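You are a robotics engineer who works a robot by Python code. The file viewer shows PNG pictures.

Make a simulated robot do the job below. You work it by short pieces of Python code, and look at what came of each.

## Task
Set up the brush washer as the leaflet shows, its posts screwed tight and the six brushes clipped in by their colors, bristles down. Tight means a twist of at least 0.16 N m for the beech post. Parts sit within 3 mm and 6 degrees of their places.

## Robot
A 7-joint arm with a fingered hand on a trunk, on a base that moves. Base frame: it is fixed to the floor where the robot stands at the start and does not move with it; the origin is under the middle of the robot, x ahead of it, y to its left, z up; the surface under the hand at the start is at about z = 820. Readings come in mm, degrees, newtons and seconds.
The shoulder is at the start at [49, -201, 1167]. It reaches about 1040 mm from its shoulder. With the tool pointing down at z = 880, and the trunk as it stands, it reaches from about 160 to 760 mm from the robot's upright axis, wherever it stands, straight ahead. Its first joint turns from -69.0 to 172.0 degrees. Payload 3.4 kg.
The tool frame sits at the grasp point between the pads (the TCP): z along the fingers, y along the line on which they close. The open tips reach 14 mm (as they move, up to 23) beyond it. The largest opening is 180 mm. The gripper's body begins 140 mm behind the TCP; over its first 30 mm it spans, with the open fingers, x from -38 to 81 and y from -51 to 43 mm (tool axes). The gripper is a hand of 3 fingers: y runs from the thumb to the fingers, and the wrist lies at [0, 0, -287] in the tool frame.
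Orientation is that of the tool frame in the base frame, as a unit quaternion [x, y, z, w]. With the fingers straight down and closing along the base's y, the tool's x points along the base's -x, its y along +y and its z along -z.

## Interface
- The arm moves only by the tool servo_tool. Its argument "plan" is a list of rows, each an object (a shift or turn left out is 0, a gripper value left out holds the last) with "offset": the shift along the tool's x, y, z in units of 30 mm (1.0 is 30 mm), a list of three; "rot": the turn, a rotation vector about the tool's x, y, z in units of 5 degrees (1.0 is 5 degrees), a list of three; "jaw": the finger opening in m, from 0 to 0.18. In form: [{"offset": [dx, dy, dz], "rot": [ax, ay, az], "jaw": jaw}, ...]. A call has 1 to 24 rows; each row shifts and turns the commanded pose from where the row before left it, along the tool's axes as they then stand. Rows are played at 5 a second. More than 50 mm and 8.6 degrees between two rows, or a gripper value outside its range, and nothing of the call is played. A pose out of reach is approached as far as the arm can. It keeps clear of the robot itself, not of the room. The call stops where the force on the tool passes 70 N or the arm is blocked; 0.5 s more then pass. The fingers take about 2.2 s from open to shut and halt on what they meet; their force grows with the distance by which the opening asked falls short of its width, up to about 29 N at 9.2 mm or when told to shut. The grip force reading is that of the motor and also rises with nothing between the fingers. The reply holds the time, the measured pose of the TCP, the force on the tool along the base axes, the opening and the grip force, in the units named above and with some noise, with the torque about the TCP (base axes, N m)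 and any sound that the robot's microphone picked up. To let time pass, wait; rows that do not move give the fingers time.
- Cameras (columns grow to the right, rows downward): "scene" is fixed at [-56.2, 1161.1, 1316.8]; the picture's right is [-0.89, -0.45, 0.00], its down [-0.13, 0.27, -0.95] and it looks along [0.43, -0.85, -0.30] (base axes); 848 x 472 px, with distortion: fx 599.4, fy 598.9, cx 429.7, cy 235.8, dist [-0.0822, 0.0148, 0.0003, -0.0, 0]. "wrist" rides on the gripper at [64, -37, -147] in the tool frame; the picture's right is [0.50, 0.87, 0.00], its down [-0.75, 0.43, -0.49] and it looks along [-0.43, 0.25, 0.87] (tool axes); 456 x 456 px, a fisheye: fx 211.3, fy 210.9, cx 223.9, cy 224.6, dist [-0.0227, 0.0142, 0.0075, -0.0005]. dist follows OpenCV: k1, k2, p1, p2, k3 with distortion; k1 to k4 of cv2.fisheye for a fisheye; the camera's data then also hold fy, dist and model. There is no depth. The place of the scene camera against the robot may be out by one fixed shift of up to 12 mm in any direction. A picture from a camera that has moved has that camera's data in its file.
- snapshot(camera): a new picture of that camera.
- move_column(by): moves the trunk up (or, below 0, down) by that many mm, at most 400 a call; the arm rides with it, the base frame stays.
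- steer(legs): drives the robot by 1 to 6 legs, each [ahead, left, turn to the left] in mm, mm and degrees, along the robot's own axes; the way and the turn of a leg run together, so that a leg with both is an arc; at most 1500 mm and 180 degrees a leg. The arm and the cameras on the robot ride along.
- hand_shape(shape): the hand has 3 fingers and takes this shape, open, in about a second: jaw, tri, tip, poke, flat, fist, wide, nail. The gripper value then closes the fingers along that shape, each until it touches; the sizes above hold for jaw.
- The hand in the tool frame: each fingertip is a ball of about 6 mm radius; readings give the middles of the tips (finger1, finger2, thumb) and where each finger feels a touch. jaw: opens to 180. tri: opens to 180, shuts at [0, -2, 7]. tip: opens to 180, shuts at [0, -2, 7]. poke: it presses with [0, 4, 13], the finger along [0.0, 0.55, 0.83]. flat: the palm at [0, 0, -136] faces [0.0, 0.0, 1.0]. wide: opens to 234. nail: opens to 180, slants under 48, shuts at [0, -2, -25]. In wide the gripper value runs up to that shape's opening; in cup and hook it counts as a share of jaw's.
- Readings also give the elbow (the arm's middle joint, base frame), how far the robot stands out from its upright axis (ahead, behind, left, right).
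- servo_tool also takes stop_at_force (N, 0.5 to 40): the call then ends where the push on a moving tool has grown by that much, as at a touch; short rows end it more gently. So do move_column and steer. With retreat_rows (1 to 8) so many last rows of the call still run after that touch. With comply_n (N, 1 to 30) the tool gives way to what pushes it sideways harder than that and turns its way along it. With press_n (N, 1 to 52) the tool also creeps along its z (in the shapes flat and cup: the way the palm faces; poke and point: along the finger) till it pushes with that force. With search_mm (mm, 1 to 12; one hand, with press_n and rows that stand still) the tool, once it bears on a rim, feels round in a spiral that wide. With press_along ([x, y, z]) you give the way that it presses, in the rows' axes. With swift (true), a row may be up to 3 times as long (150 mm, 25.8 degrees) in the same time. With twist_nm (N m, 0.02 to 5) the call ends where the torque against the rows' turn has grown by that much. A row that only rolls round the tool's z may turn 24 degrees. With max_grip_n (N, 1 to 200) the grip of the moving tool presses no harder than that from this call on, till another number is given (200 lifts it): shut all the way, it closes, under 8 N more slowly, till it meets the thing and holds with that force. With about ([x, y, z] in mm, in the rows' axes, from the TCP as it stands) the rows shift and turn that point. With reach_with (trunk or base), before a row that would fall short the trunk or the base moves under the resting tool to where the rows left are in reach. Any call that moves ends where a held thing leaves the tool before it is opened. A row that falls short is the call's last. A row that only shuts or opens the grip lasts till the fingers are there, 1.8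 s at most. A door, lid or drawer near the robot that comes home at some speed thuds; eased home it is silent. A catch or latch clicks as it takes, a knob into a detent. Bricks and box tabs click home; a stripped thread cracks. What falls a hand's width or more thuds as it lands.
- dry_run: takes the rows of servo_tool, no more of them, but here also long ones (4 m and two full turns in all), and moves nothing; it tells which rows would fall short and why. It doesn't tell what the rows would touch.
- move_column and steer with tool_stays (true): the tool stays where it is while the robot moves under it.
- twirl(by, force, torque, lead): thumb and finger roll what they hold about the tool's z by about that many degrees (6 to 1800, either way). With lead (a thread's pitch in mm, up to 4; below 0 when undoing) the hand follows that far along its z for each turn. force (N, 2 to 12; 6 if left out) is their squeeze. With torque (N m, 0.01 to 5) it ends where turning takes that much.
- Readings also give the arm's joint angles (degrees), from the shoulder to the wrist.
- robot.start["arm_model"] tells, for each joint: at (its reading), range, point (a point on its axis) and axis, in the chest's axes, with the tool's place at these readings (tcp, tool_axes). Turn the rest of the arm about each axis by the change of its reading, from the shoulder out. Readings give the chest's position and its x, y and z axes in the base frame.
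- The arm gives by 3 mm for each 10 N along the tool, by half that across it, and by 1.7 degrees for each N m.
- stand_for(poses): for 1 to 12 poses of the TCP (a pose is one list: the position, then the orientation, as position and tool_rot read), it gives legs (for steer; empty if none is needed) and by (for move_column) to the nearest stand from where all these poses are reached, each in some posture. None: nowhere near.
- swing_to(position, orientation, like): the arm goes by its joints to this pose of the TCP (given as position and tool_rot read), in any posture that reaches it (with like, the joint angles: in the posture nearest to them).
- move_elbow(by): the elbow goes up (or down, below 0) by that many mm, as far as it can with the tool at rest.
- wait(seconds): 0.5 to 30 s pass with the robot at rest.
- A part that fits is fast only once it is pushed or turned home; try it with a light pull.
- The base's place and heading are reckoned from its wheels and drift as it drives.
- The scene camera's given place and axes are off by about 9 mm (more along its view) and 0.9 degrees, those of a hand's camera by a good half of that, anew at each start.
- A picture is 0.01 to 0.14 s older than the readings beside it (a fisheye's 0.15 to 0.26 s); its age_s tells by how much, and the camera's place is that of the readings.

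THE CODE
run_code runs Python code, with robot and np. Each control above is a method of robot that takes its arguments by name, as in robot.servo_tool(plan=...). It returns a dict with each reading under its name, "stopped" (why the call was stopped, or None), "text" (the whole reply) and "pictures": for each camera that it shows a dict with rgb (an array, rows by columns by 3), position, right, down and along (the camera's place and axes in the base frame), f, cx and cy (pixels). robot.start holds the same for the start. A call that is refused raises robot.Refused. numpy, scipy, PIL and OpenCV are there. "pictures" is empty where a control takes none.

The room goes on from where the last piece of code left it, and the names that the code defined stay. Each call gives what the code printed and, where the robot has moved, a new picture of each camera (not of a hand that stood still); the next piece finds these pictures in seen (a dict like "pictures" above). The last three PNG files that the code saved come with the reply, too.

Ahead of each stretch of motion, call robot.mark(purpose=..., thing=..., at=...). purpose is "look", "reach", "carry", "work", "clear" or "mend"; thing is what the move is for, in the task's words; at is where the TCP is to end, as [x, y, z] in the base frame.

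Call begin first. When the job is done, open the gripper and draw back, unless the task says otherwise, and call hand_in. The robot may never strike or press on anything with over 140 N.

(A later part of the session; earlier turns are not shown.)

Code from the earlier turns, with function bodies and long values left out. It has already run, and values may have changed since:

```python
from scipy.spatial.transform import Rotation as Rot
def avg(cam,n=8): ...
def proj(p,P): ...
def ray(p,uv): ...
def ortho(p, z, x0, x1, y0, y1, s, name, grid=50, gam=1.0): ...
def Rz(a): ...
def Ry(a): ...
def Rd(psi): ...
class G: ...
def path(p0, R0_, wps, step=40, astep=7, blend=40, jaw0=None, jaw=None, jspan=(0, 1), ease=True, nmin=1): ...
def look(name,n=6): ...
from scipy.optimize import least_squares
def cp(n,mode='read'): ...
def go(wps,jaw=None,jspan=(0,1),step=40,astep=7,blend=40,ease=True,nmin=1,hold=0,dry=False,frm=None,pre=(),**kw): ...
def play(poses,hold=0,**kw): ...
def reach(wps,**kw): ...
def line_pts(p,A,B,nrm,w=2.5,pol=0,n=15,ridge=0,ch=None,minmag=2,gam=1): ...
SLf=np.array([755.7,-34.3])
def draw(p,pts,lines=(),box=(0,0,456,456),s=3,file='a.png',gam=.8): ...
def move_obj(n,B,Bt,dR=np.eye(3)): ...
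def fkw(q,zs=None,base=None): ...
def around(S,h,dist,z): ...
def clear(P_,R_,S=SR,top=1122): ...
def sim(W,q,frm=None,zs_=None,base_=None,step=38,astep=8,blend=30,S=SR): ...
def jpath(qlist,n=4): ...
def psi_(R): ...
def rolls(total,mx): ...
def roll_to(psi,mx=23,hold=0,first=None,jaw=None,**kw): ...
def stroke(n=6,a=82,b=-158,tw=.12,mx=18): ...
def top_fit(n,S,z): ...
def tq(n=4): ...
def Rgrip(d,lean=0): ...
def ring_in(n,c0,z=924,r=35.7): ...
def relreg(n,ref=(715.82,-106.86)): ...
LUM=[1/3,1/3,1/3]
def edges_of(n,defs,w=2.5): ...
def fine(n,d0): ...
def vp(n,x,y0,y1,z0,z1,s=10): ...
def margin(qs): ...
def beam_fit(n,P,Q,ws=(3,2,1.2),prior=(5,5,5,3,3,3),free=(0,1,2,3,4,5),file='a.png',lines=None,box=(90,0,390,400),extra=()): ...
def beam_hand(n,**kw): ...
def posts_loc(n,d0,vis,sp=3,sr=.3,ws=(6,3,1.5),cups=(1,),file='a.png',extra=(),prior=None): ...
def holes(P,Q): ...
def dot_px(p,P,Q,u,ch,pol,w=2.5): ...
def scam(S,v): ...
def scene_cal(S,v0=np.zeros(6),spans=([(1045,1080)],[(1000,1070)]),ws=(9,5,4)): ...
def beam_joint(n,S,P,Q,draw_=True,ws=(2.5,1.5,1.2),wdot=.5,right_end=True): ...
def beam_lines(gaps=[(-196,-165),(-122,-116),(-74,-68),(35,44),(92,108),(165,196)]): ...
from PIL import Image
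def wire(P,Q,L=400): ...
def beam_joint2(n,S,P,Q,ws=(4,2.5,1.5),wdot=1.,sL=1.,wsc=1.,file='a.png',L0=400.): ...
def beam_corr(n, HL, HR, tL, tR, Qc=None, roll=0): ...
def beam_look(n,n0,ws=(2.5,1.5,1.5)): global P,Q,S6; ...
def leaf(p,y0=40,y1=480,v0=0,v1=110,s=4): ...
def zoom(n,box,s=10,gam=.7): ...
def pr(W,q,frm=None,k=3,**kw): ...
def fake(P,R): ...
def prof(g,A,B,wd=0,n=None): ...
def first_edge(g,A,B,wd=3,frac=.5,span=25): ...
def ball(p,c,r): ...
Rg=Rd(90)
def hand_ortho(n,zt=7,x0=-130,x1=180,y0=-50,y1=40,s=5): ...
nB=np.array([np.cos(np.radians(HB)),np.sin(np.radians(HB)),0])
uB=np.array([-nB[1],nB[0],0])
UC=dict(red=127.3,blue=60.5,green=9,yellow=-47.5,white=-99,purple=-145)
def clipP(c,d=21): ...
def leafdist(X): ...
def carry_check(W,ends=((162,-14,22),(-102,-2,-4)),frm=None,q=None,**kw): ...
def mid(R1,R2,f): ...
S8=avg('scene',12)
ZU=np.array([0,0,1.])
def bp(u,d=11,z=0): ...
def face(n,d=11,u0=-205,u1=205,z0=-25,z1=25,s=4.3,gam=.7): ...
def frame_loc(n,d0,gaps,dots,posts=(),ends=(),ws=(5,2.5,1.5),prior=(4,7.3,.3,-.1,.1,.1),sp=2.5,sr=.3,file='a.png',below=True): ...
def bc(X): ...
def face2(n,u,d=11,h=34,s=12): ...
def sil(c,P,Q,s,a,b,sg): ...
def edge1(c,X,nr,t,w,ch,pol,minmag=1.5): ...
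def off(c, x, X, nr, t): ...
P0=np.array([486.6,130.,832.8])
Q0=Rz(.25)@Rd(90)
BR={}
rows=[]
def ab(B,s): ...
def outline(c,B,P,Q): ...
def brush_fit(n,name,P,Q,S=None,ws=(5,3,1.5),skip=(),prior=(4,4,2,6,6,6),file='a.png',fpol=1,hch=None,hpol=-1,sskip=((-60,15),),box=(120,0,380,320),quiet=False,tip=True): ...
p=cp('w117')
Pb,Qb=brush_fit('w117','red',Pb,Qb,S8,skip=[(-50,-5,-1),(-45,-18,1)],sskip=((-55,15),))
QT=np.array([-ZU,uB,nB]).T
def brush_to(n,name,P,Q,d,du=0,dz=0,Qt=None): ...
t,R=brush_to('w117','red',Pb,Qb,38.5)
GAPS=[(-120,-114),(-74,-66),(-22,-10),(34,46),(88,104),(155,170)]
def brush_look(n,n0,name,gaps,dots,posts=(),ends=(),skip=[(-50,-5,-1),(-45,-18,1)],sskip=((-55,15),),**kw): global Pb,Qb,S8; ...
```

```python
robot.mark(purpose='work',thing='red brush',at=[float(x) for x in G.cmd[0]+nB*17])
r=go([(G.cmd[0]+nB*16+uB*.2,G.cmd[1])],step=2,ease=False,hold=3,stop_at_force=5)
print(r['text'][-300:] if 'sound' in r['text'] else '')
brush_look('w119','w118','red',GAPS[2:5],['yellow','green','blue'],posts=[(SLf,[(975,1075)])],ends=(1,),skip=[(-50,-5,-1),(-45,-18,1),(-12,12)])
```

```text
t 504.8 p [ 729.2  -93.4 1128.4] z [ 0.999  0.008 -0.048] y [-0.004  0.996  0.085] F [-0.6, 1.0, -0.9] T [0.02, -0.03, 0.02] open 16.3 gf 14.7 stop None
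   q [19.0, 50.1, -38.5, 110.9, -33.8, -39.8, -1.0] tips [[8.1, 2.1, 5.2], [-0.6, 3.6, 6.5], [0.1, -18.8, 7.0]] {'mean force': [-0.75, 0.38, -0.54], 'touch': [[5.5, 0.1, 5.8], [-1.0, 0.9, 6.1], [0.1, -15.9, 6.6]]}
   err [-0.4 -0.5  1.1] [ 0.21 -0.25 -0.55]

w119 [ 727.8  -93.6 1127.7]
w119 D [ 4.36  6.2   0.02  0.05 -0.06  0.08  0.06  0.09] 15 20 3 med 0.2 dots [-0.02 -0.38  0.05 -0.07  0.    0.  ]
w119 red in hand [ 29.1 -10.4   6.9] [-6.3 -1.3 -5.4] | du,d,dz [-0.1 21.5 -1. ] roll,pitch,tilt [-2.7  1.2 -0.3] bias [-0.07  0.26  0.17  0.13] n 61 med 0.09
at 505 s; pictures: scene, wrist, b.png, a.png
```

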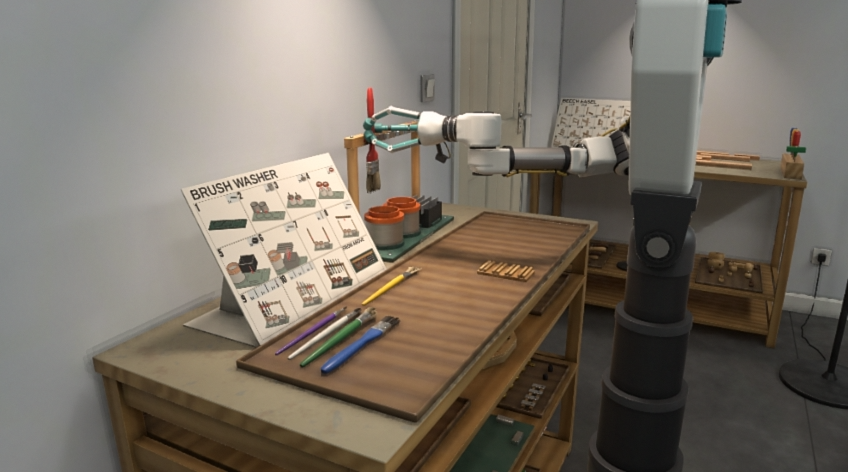

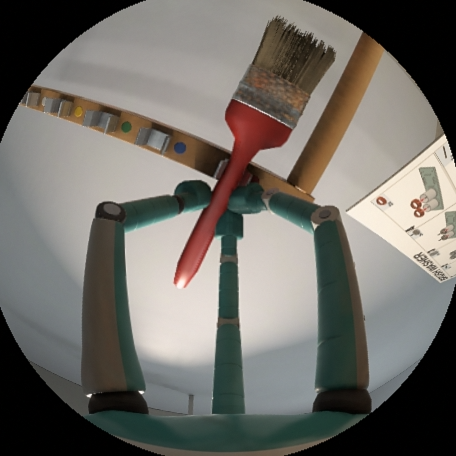

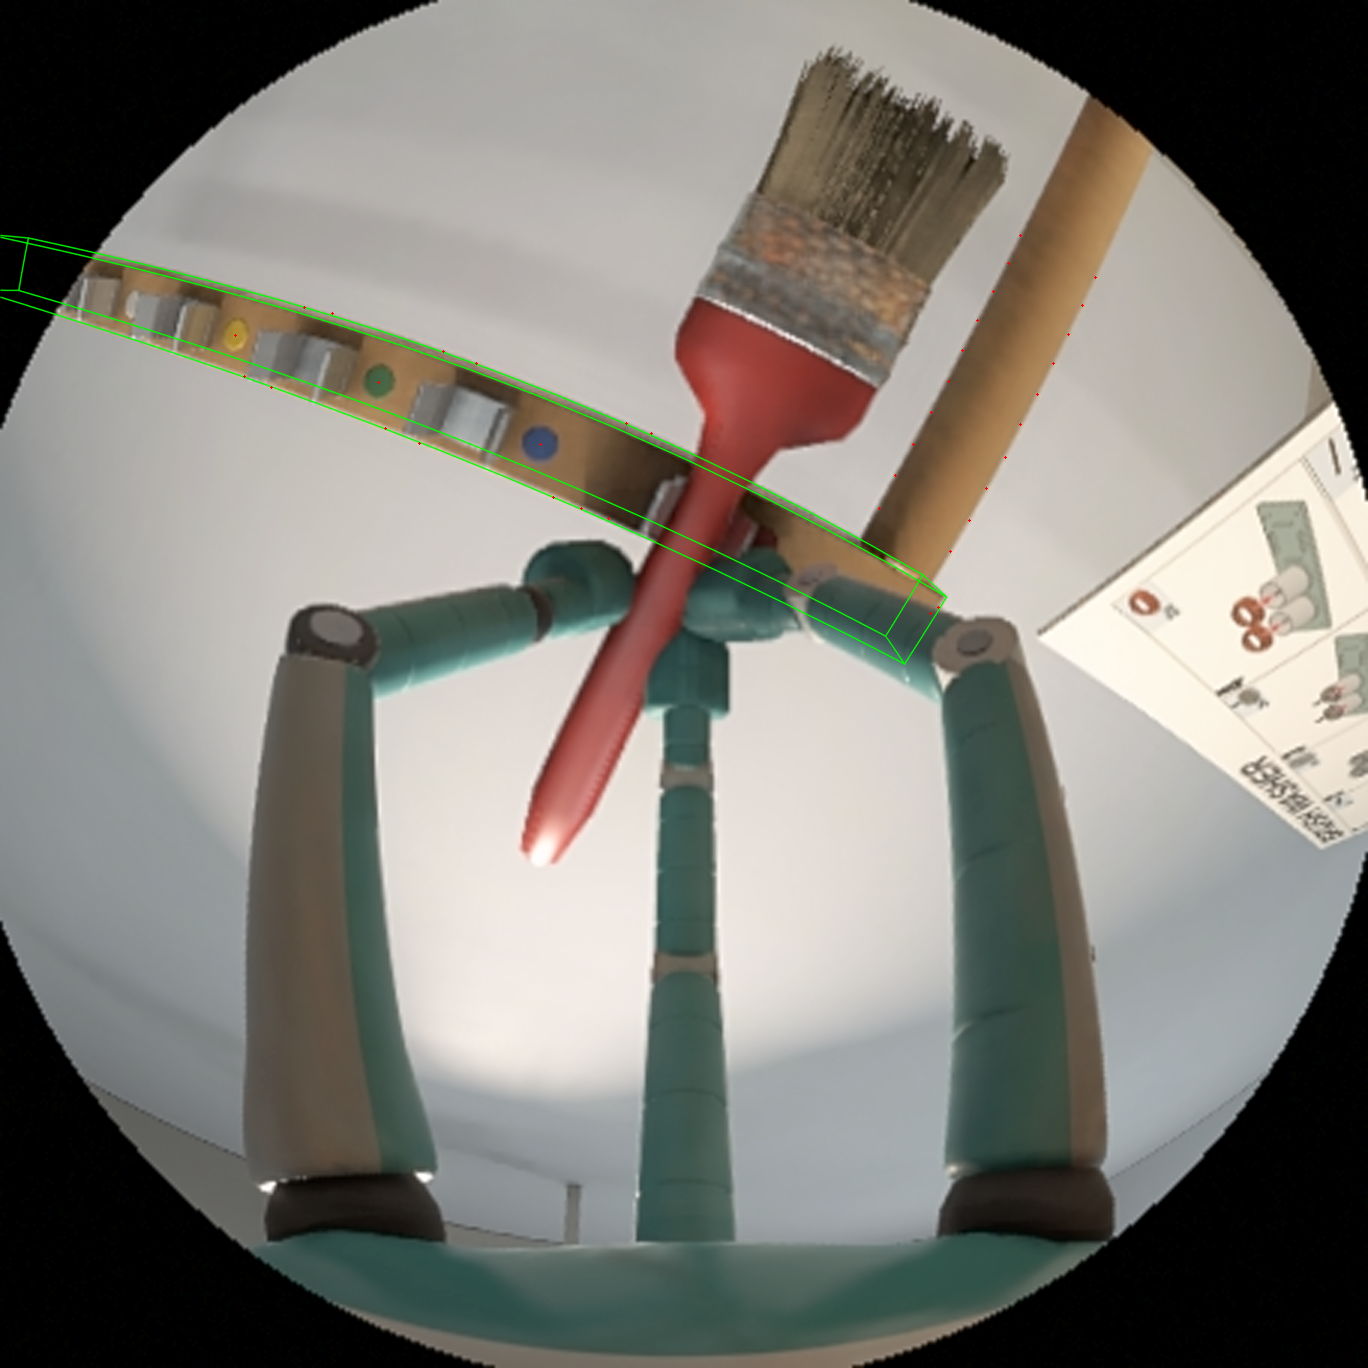

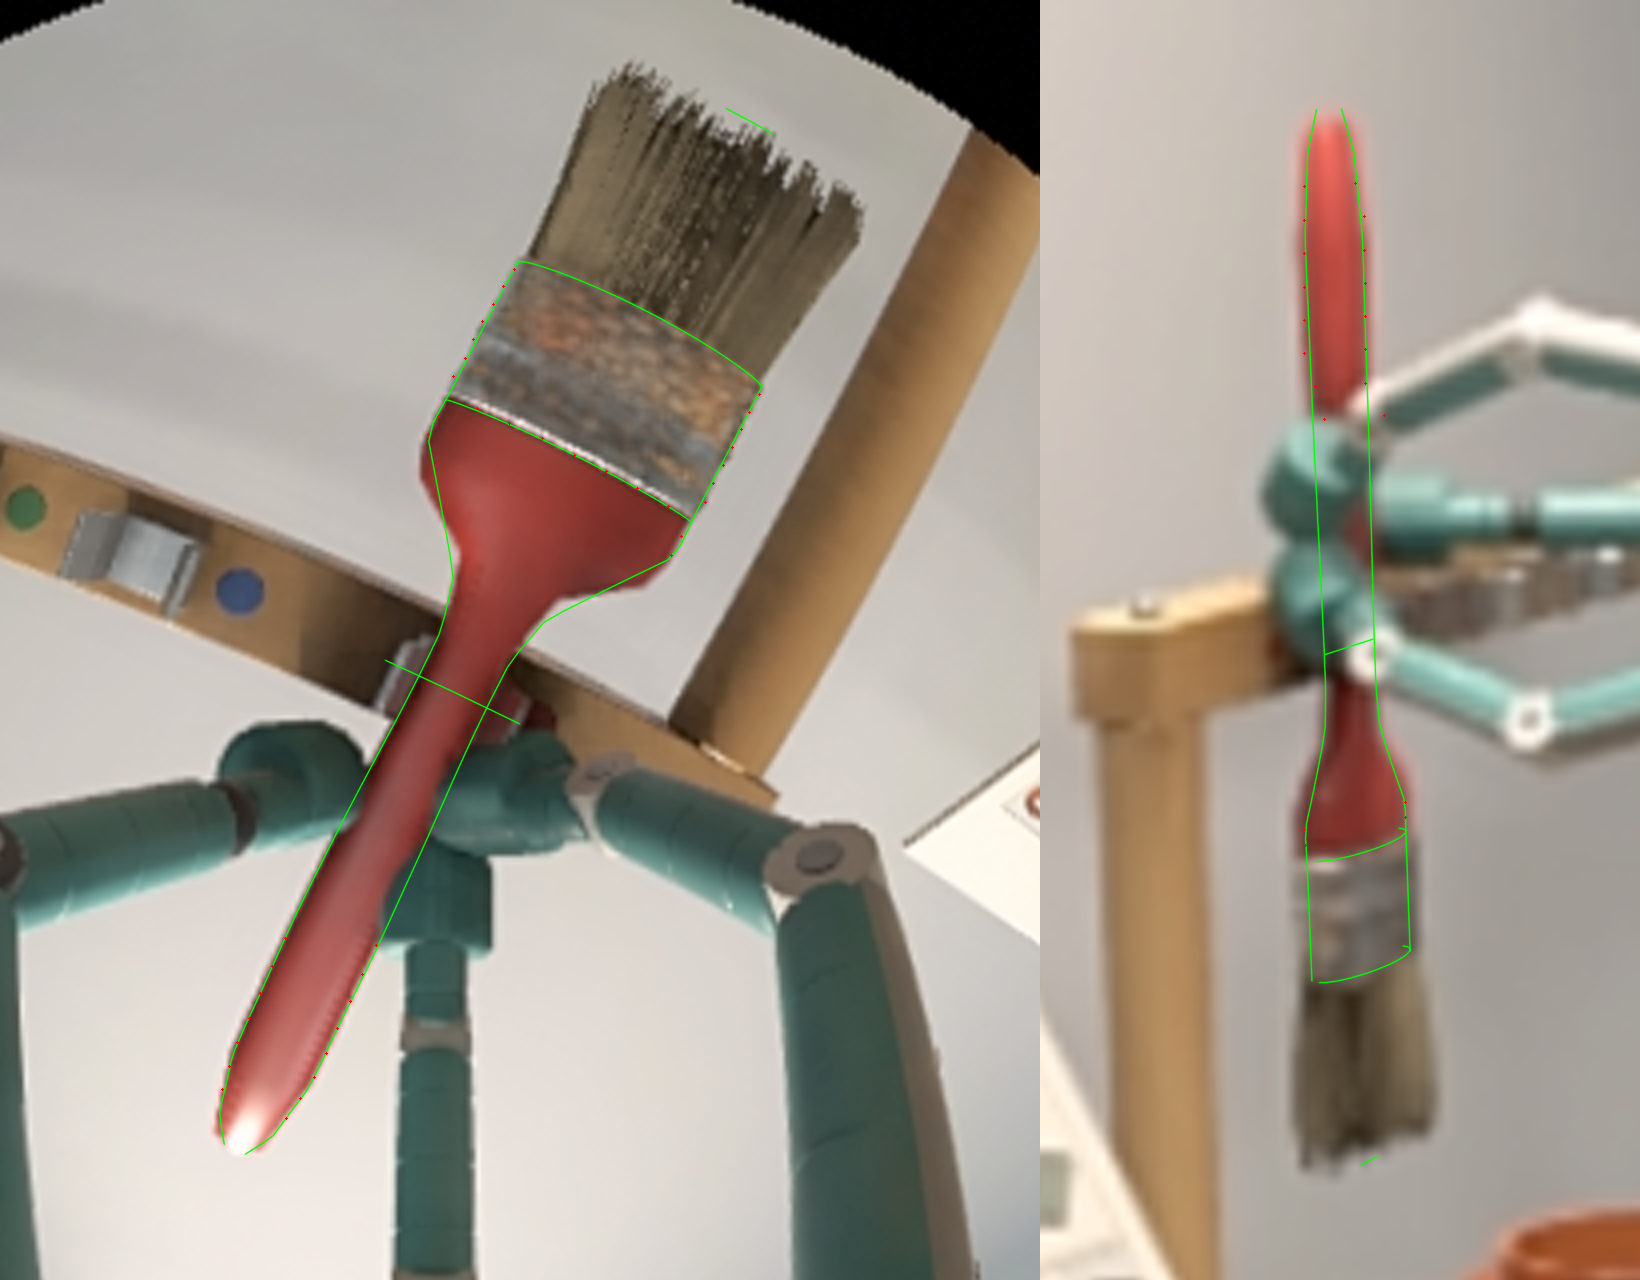

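```python
r=go([(G.cmd[0]+nB*3+[0,0,.5],G.cmd[1])],step=1,ease=False,hold=3,stop_at_force=8)
print(r['text'])
def brush_look(n,n0,name,gaps,dots,posts=(),ends=(),skip=[(-50,-5,-1),(-45,-18,1)],sskip=((-55,15),),**kw):
    global Pb,Qb,S8
    look(n,10);S8=avg('scene',12)
    frame_loc(n,G.D[n0],gaps,dots,posts=posts,ends=ends,file=None);p=cp(n)
    Pb,Qb=brush_fit(n,name,p['P']+p['R']@G.oP,p['R']@G.oQ,S8,skip=skip,sskip=sskip,**kw)
RED=dict(gaps=GAPS[2:5],dots=['yellow','green','blue'],posts=[(SLf,[(975,1075)])],ends=(1,),skip=[(-50,-5,-1),(-45,-18,1),(-12,12)])
brush_look('w120','w119','red',**RED)
```

```text
t 506.4 p [ 730.1  -94.1 1130.5] z [ 0.999  0.012 -0.046] y [-0.008  0.996  0.084] F [-3.1, 0.6, 1.7] T [0.01, -0.01, -0.04] open 16.7 gf 14.9 stop None
   q [19.4, 50.0, -38.7, 110.7, -33.6, -39.9, -1.2] tips [[8.1, 2.1, 5.2], [-0.6, 3.6, 6.5], [0.1, -18.8, 7.0]] {'mean force': [-3.48, 0.03, 1.22], 'touch': [[6.1, -0.1, 4.9], [-1.3, 0.3, 6.0], [0.2, -14.6, 6.9]], 'heard': 'snap'}
   err [-2.5 -1.4  2.7] [ 0.14 -0.34 -0.31]
time_s: 506.4
position: [730.1, -94.1, 1130.5]
tool_rot: [0.026, 0.723, 0.033, 0.69]
force: [-3.1, 0.6, 1.7]
mean force: [-3.48, 0.03, 1.22]
wrist_torque: [0.01, -0.01, -0.04]
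opening: 16.7
gripper_force: 14.9
shape: tri
fingertips: [[8.1, 2.1, 5.2], [-0.6, 3.6, 6.5], [0.1, -18.8, 7.0]]
touch: [[6.1, -0.1, 4.9], [-1.3, 0.3, 6.0], [0.2, -14.6, 6.9]]
joint angles: [19.4, 50.0, -38.7, 110.7, -33.6, -39.9, -1.2]
elbow: [151.4, -293.4, 1089.6]
joints allow a turn about the tool's z of: [290.0, -210.0]
trunk travel left (down, up): [-436.0, 106.0]
robot x, y, heading: [22.4, 188.3, -0.2]
stands out: [726.0, 277.0, 270.0, 575.0]
chest position: [25.0, 182.3, 1330.5]
chest axes: [[1.0, -0.0026, -0.0078], [0.0026, 1.0, 0.0047], [0.0078, -0.0047, 1.0]]
heard: snap
w120 [ 729.8  -92.5 1129.8]
w120 D [ 3.33  6.15  0.08  0.   -0.1  -0.    0.09  0.06] 17 20 3 med 0.15 dots [-0.09 -0.49  0.18 -0.06  0.05 -0.07]
w120 red in hand [ 29.  -10.2   5.7] [-2.4  0.4 -5.2] | du,d,dz [ 0.3 22.1  1.4] roll,pitch,tilt [ 1.   2.9 -0.2] bias [-0.16  0.36  0.01  0.28] n 61 med 0.07
at 506 s; pictures: scene, wrist, a.png
```

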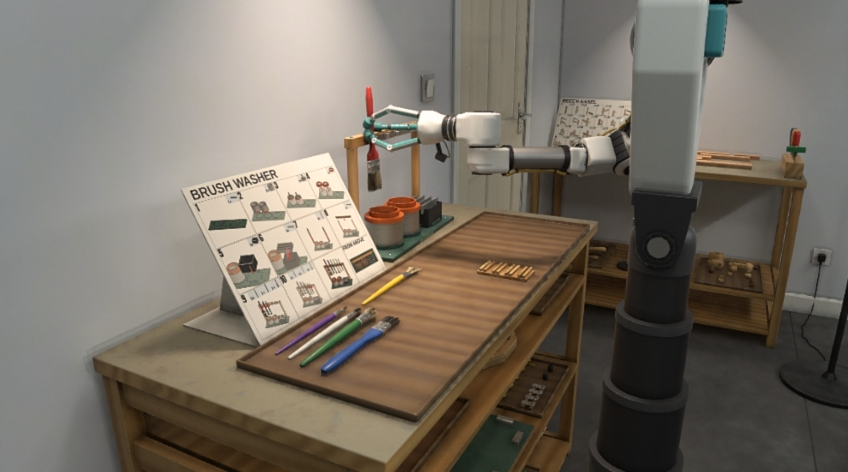

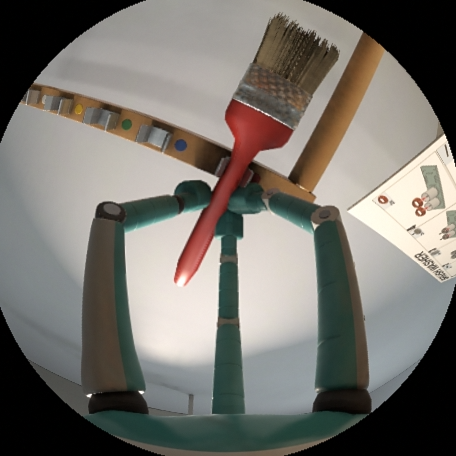

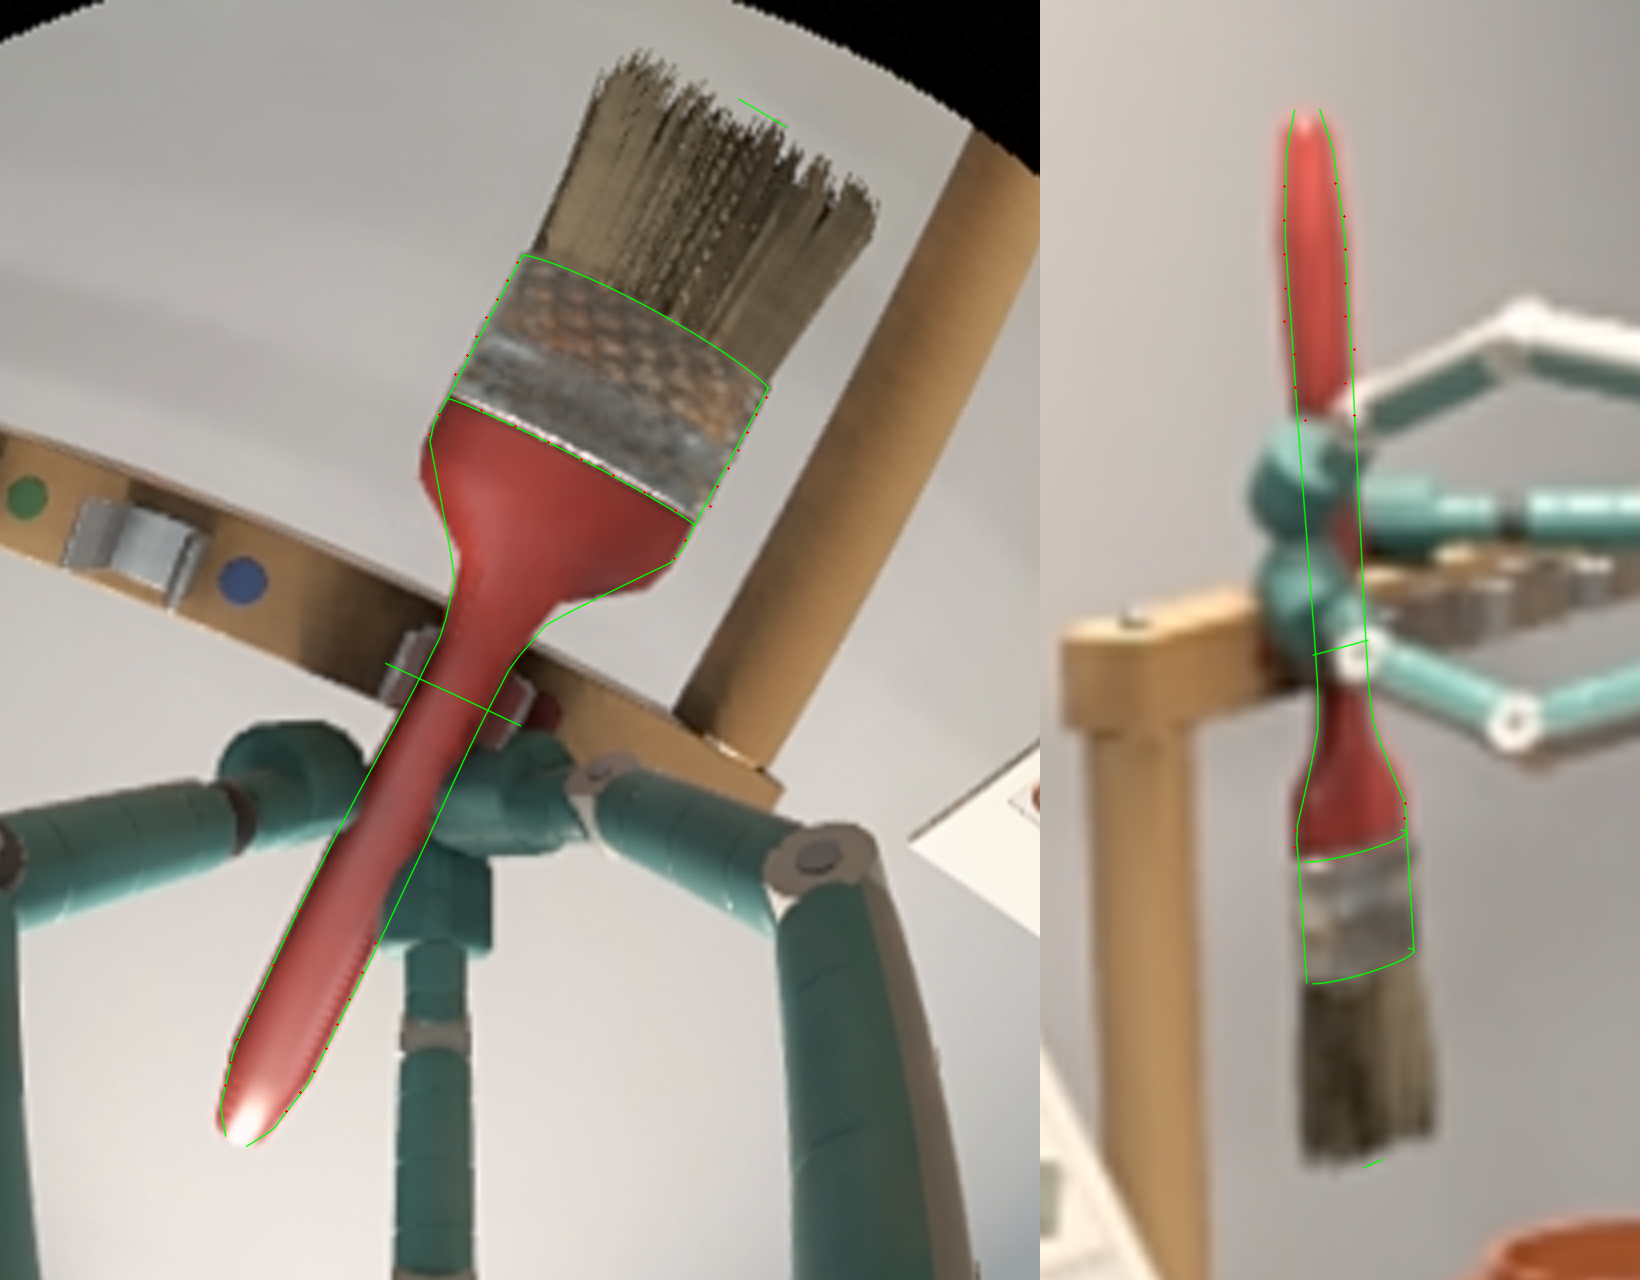

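```python
robot.mark(purpose='clear',thing='red brush',at=[float(x) for x in G.cmd[0]-nB*45])
t=G.cmd[0]-nB*3.5+[0,0,1.2];R=G.cmd[1]
r=play([(t,R,None),(t,R,.026),(t,R,.036),(t,R,.036),(t,R,.036)])
brush_look('w121','w120','red',**RED)
```

```text
t 508.5 p [ 727.5  -95.4 1130.1] z [ 0.999  0.008 -0.046] y [-0.004  0.997  0.082] F [-0.2, -0.7, -0.3] T [0.02, -0.02, 0.03] open 37.0 gf 0.0 stop None
   q [19.0, 50.3, -38.5, 111.1, -33.7, -39.9, -1.1] tips [[21.3, 11.6, 6.6], [-22.0, 12.7, 6.7], [-0.3, -24.2, 7.4]] {'mean force': [-0.02, -0.02, -0.11]}
   err [-1.6 -2.5  1.1] [ 0.05 -0.33 -0.55]
w121 [ 728.9  -93.5 1129. ]
w121 D [ 4.23  6.88 -0.    0.07  0.    0.02  0.03  0.03] 14 20 3 med 0.16 dots [-0.05 -0.37  0.08 -0.04  0.    0.02]
w121 red in hand [28.3 -9.8  6.2] [-2.7  0.2 -5.1] | du,d,dz [ 0.3 22.6  1.5] roll,pitch,tilt [ 0.9  2.7 -0.2] bias [-0.23  0.29  0.16  0.57] n 60 med 0.09
at 509 s; pictures: scene, wrist, a.png
```

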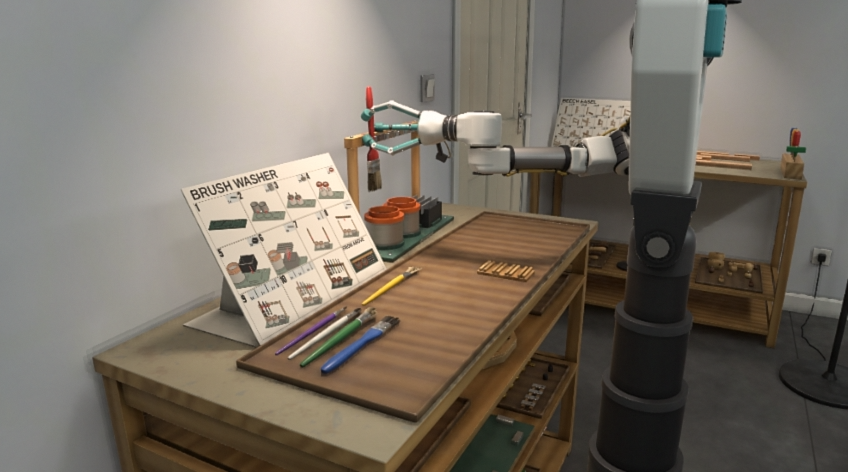

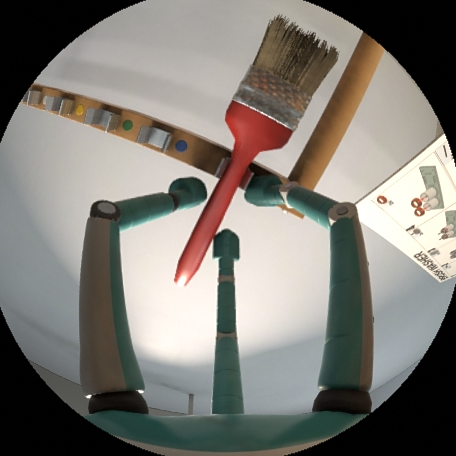

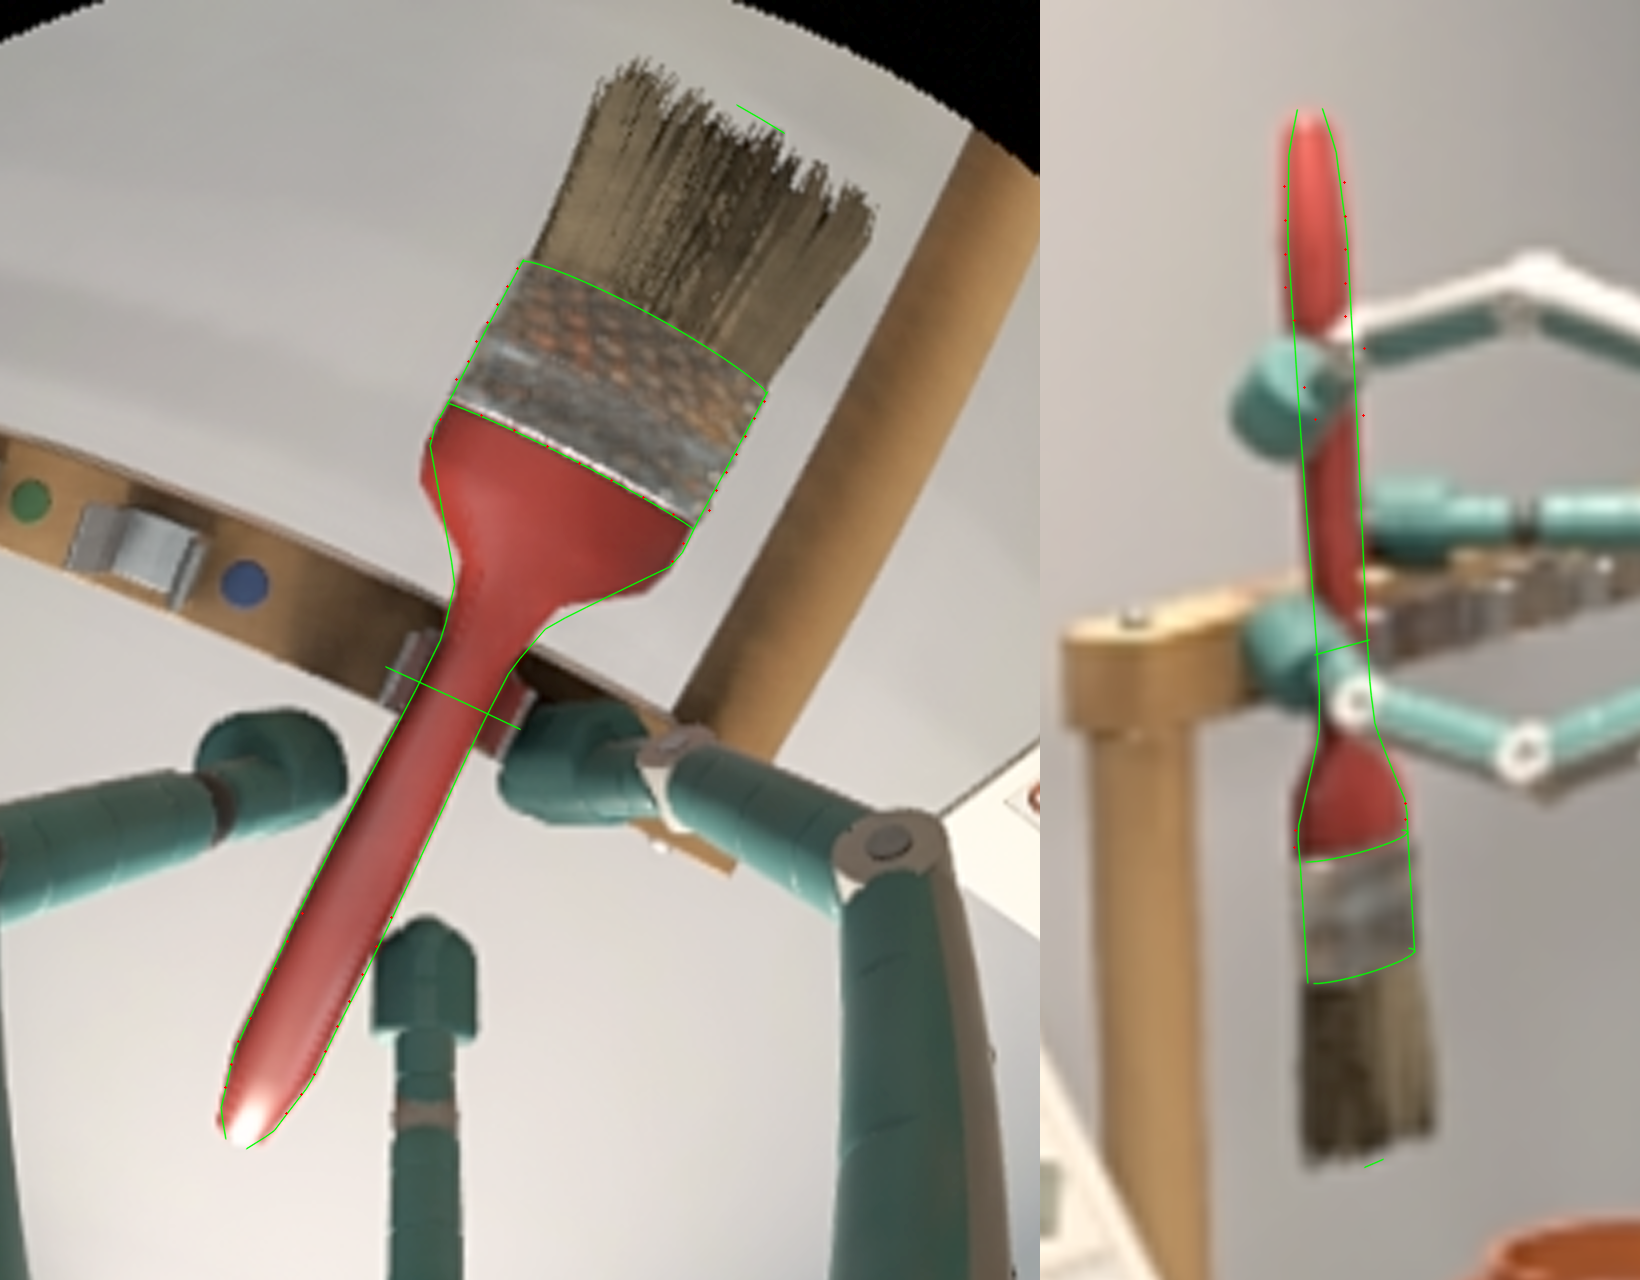

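```python
G.fin={'red':(Pb.copy(),Qb.copy())}
p0,Rc=G.cmd
hov=np.array([461,413,872.])
W=[(p0-nB*50,Rc),((575,120,1020),mid(Rc,Rg,.6)),(hov+[8,-25,45],mid(Rc,Rg,.97)),(hov,Rg)]
q,f=pr(W,np.array(G.last['joint angles']),k=2,step=42,astep=8);print(reach(W))
```

```text
[ 707.  -95. 1129.] [ 16.  52. -37. 113. -35. -40.   1.]
   [ 665.  -67. 1114.] [ 14.  60. -41. 122. -28. -41.  -5.]
   [ 643.  -21. 1091.] [ 24.  65. -53. 128. -13. -42. -21.]
   [ 621.   25. 1068.] [ 37.  65. -63. 133.   6. -47. -40.]
   [ 599.   70. 1045.] [ 48.  61. -71. 135.  24. -57. -56.]
   [ 577.  118. 1022.] [ 57.  53. -75. 134.  39. -67. -66.]
   [550. 184. 995.] [ 62.  41. -80. 130.  46. -77. -70.]
   [522. 255. 968.] [ 66.  28. -84. 123.  53. -84. -72.]
   [494. 325. 941.] [ 68.  14. -87. 111.  60. -89. -76.]
   [469. 390. 908.] [ 68.  -0. -90.  96.  66. -91. -82.]
   [461. 413. 872.] [ 67.  -5. -92.  88.  67. -89. -86.]
   [461. 413. 872.] [ 67.  -5. -92.  88.  67. -89. -86.]
21 err 0.22 margin [78. 18. 55.  9. 97. 24. 86.] max step [ 6.  7.  6.  8. 10.  5.  9.]
True
at 509 s; pictures: scene, wrist
```

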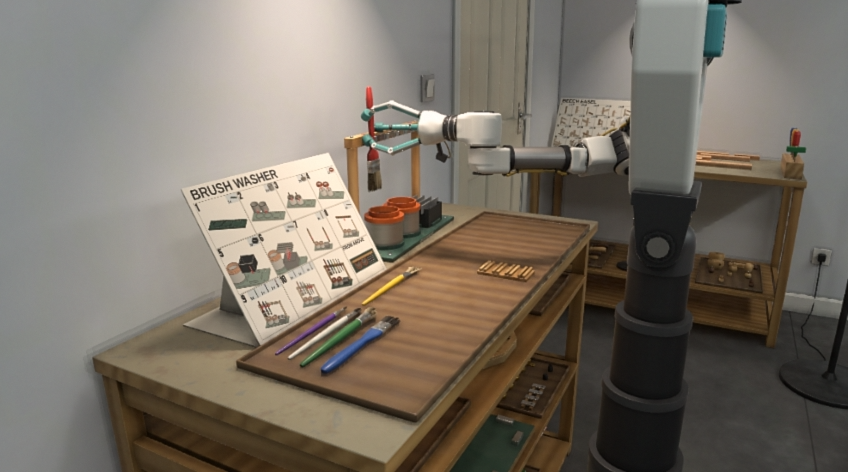

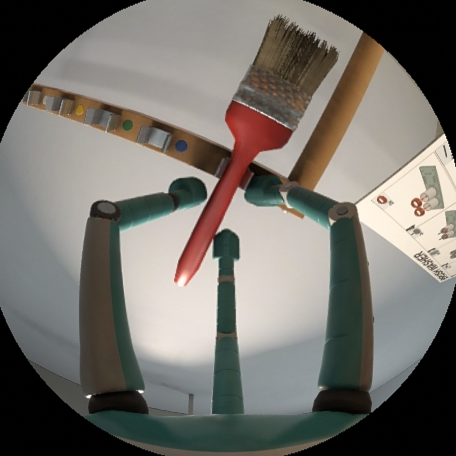

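```python
def leave_and_reach(W,thing,at,jaw=40,**kw):
    poses=path(*G.cmd,W,step=42,astep=8,blend=30,jaw0=G.jaw,jaw=jaw/1000,jspan=(.2,.8))
    robot.mark(purpose='reach',thing=thing,at=[float(x) for x in at])
    return play(poses,hold=2,**kw)
hov=np.array([461,413,862.]);W[-1]=(hov,Rg);assert reach(W)
r=leave_and_reach(W,'blue brush',[461,413,840],jaw=42)
look('w122',10)
ortho(cp('w122'),832.5,440,600,240,510,6.5,'a.png',grid=10,gam=.85);print(cp('w122')['P'],cp('w122')['position'])
```

```text
t 513.9 p [465.4 413.  862.2] z [ 0.004  0.001 -1.   ] y [-1.     0.008 -0.004] F [-0.1, 0.1, -0.3] T [0.05, 0.04, 0.0] open 42.0 gf 0.0 stop None
   q [65.6, -5.4, -92.3, 87.5, 65.0, -89.1, -86.2] tips [[23.5, 12.5, 7.5], [-22.7, 12.3, 6.9], [0.5, -27.1, 6.8]] {'mean force': [-0.11, -0.02, -0.18]}
   err [4.4 0.  0.2] [ 0.08 -0.24 -0.49]
w122 [464.5 412.2 861.8]
[465.38910823 412.64677558 861.87100082] [ 501.52399088  349.15801108 1008.46015912]
at 514 s; pictures: scene, wrist, a.png
```

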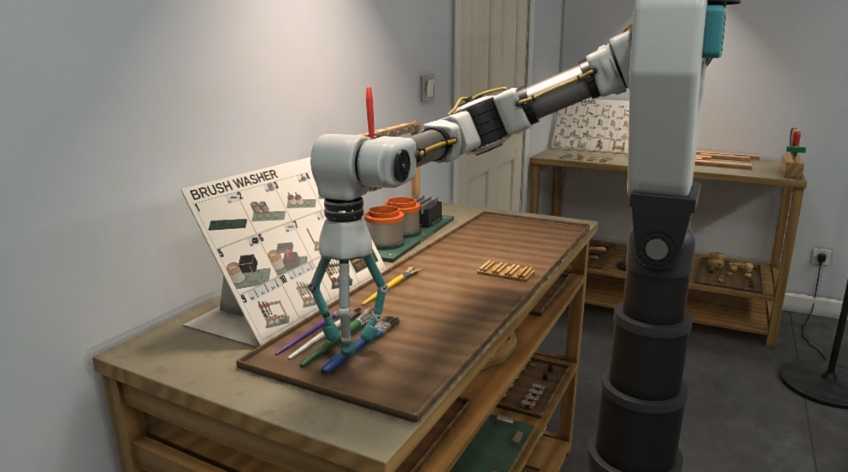

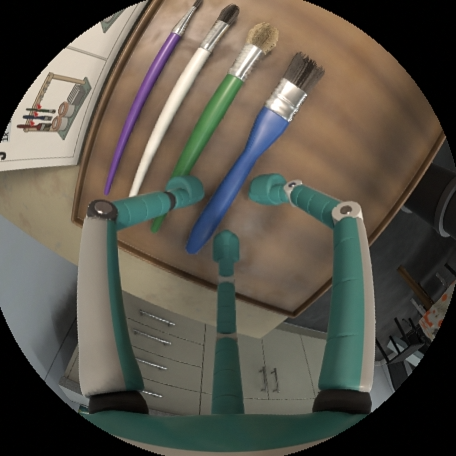

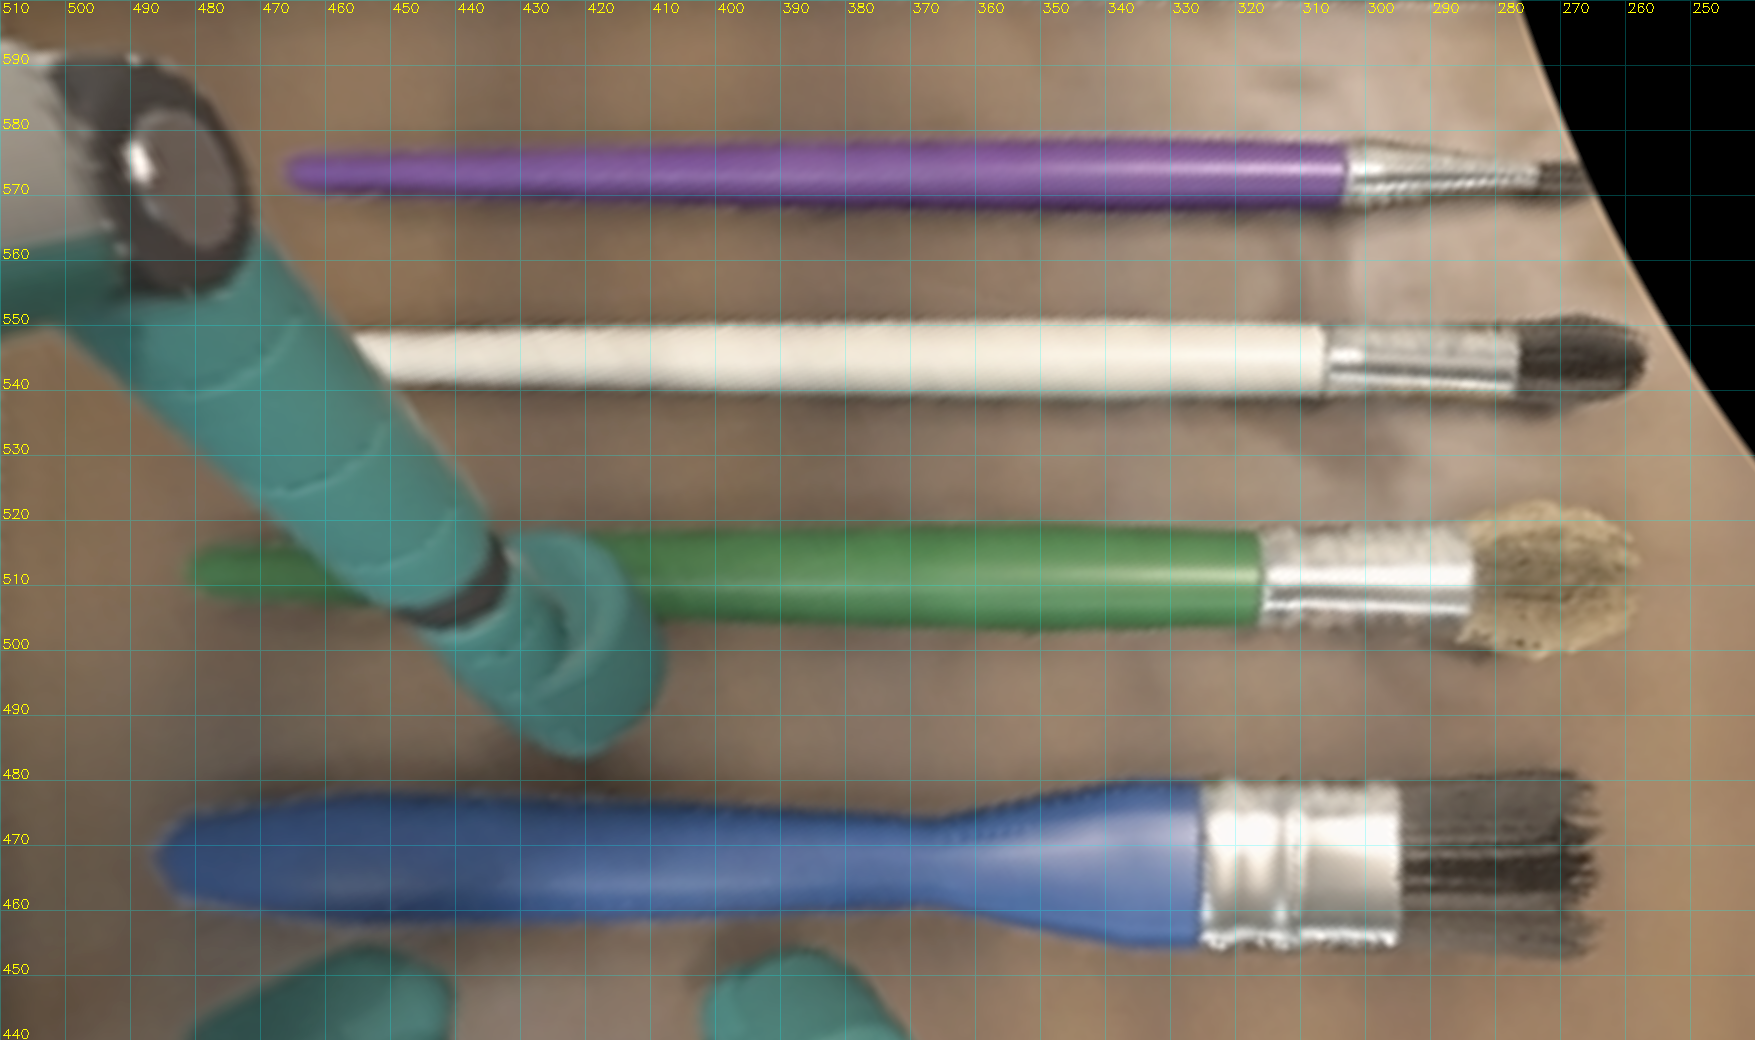

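```python
t=G.cmd[0]+(np.array([461.5,407.5,849])-cp('w122')['P'])
r=go([(t,Rg)],jaw=35,step=5,hold=3,stop_at_force=3)
look('w123',8)
Image.fromarray(np.vstack([ortho(cp('w123'),832.5,440,530,240,510,6.5,None,grid=10,gam=.85)]).astype(np.uint8)).save('a.png');print(cp('w123')['P'])
```

```text
t 515.6 p [460.9 408.3 850.5] z [ 0.004  0.001 -1.   ] y [-1.     0.008 -0.004] F [0.0, -0.2, -0.8] T [0.05, -0.01, 0.03] open 33.2 gf 0.1 stop None
   q [64.7, -4.6, -93.1, 88.2, 64.1, -88.4, -85.9] tips [[20.3, 12.1, 7.3], [-20.9, 11.8, 7.0], [-0.2, -24.2, 8.2]] {'mean force': [0.16, 0.02, -0.38]}
   err [3.8 0.4 1.4] [ 0.08 -0.24 -0.49]
w123 [461.  408.1 849.6]
[461.36340848 408.23940411 849.93343031]
at 516 s; pictures: scene, wrist, a.png
```

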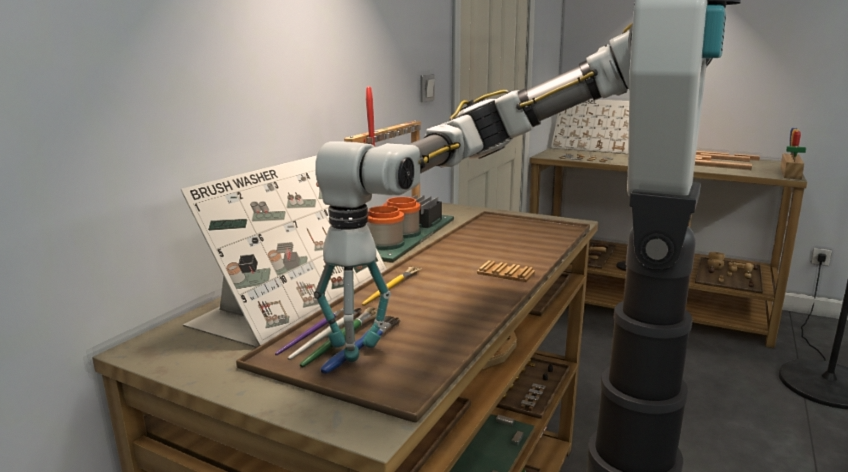

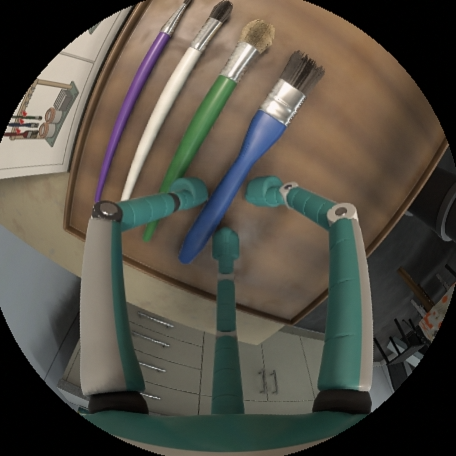

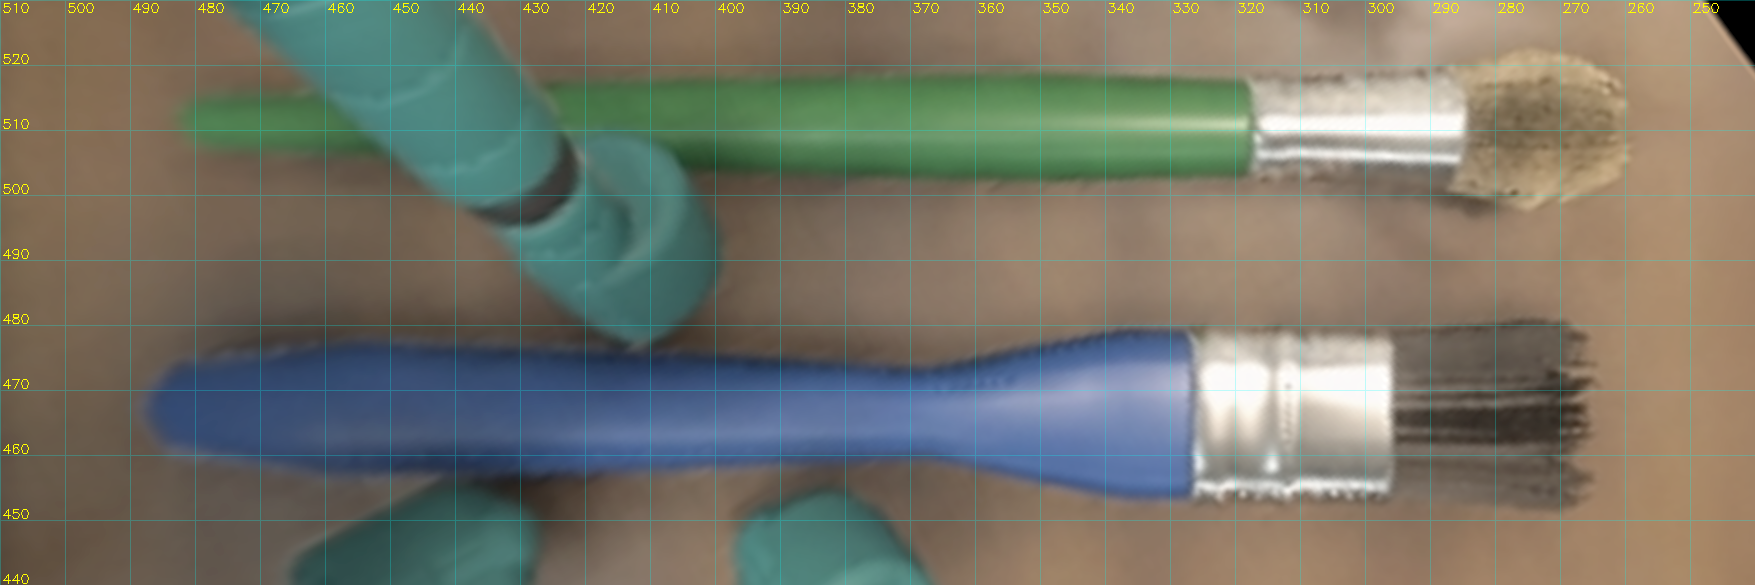

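```python
def touch_close(dxy=(0,0),depth=14,N=15):
    r=go([(G.cmd[0]+[dxy[0],dxy[1],-depth],G.cmd[1])],step=2,ease=False,stop_at_force=2.5)
    if not r['stopped'] or not 837<r['position'][2]<842.5: print('unexpected height');return False
    t=G.cmd[0]+[0,0,.7];r=play([(t,G.cmd[1],0.)],hold=5,max_grip_n=N);return True
ok=touch_close((0,.3))
look('w124',8)
Image.fromarray(np.vstack([hand_ortho(n,x0=-100,x1=160,s=6) for n in('w123','w124')])).save('a.png')
```

```text
t 517.7 p [460.1 408.7 840.4] z [ 0.004  0.001 -1.   ] y [-1.     0.008 -0.004] F [-0.5, 0.0, -0.2] T [-0.01, 0.0, 0.02] open 36.2 gf 0.0 stop stopped in row 8: the force on the tool changed by as much as was asked; the commanded pose now lies on the row's line, as far along as the tool got
   q [64.0, -4.7, -93.7, 87.5, 63.4, -87.6, -86.1] tips [[20.8, 12.1, 7.3], [-20.9, 11.8, 7.0], [0.0, -24.1, 5.9]] {}
   err [3.  0.7 0. ] [ 0.08 -0.24 -0.49]
t 519.8 p [460.3 408.6 839.8] z [ 0.004  0.001 -1.   ] y [-1.     0.008 -0.004] F [0.2, 0.4, -0.3] T [-0.03, 0.0, -0.03] open 17.6 gf 15.0 stop None
   q [64.0, -4.6, -93.7, 87.4, 63.4, -87.5, -86.2] tips [[8.3, 4.3, 5.2], [0.4, 5.1, 6.3], [1.1, -16.3, 6.3]] {'mean force': [-0.08, 0.27, 0.47], 'touch': [None, [0.5, 4.2, 6.3], [0.5, -14.4, 6.0]]}
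   err [ 3.2  0.6 -1.3] [ 0.08 -0.24 -0.49]
w124 [459.2 407.  840.5]
at 520 s; pictures: scene, wrist, a.png
```

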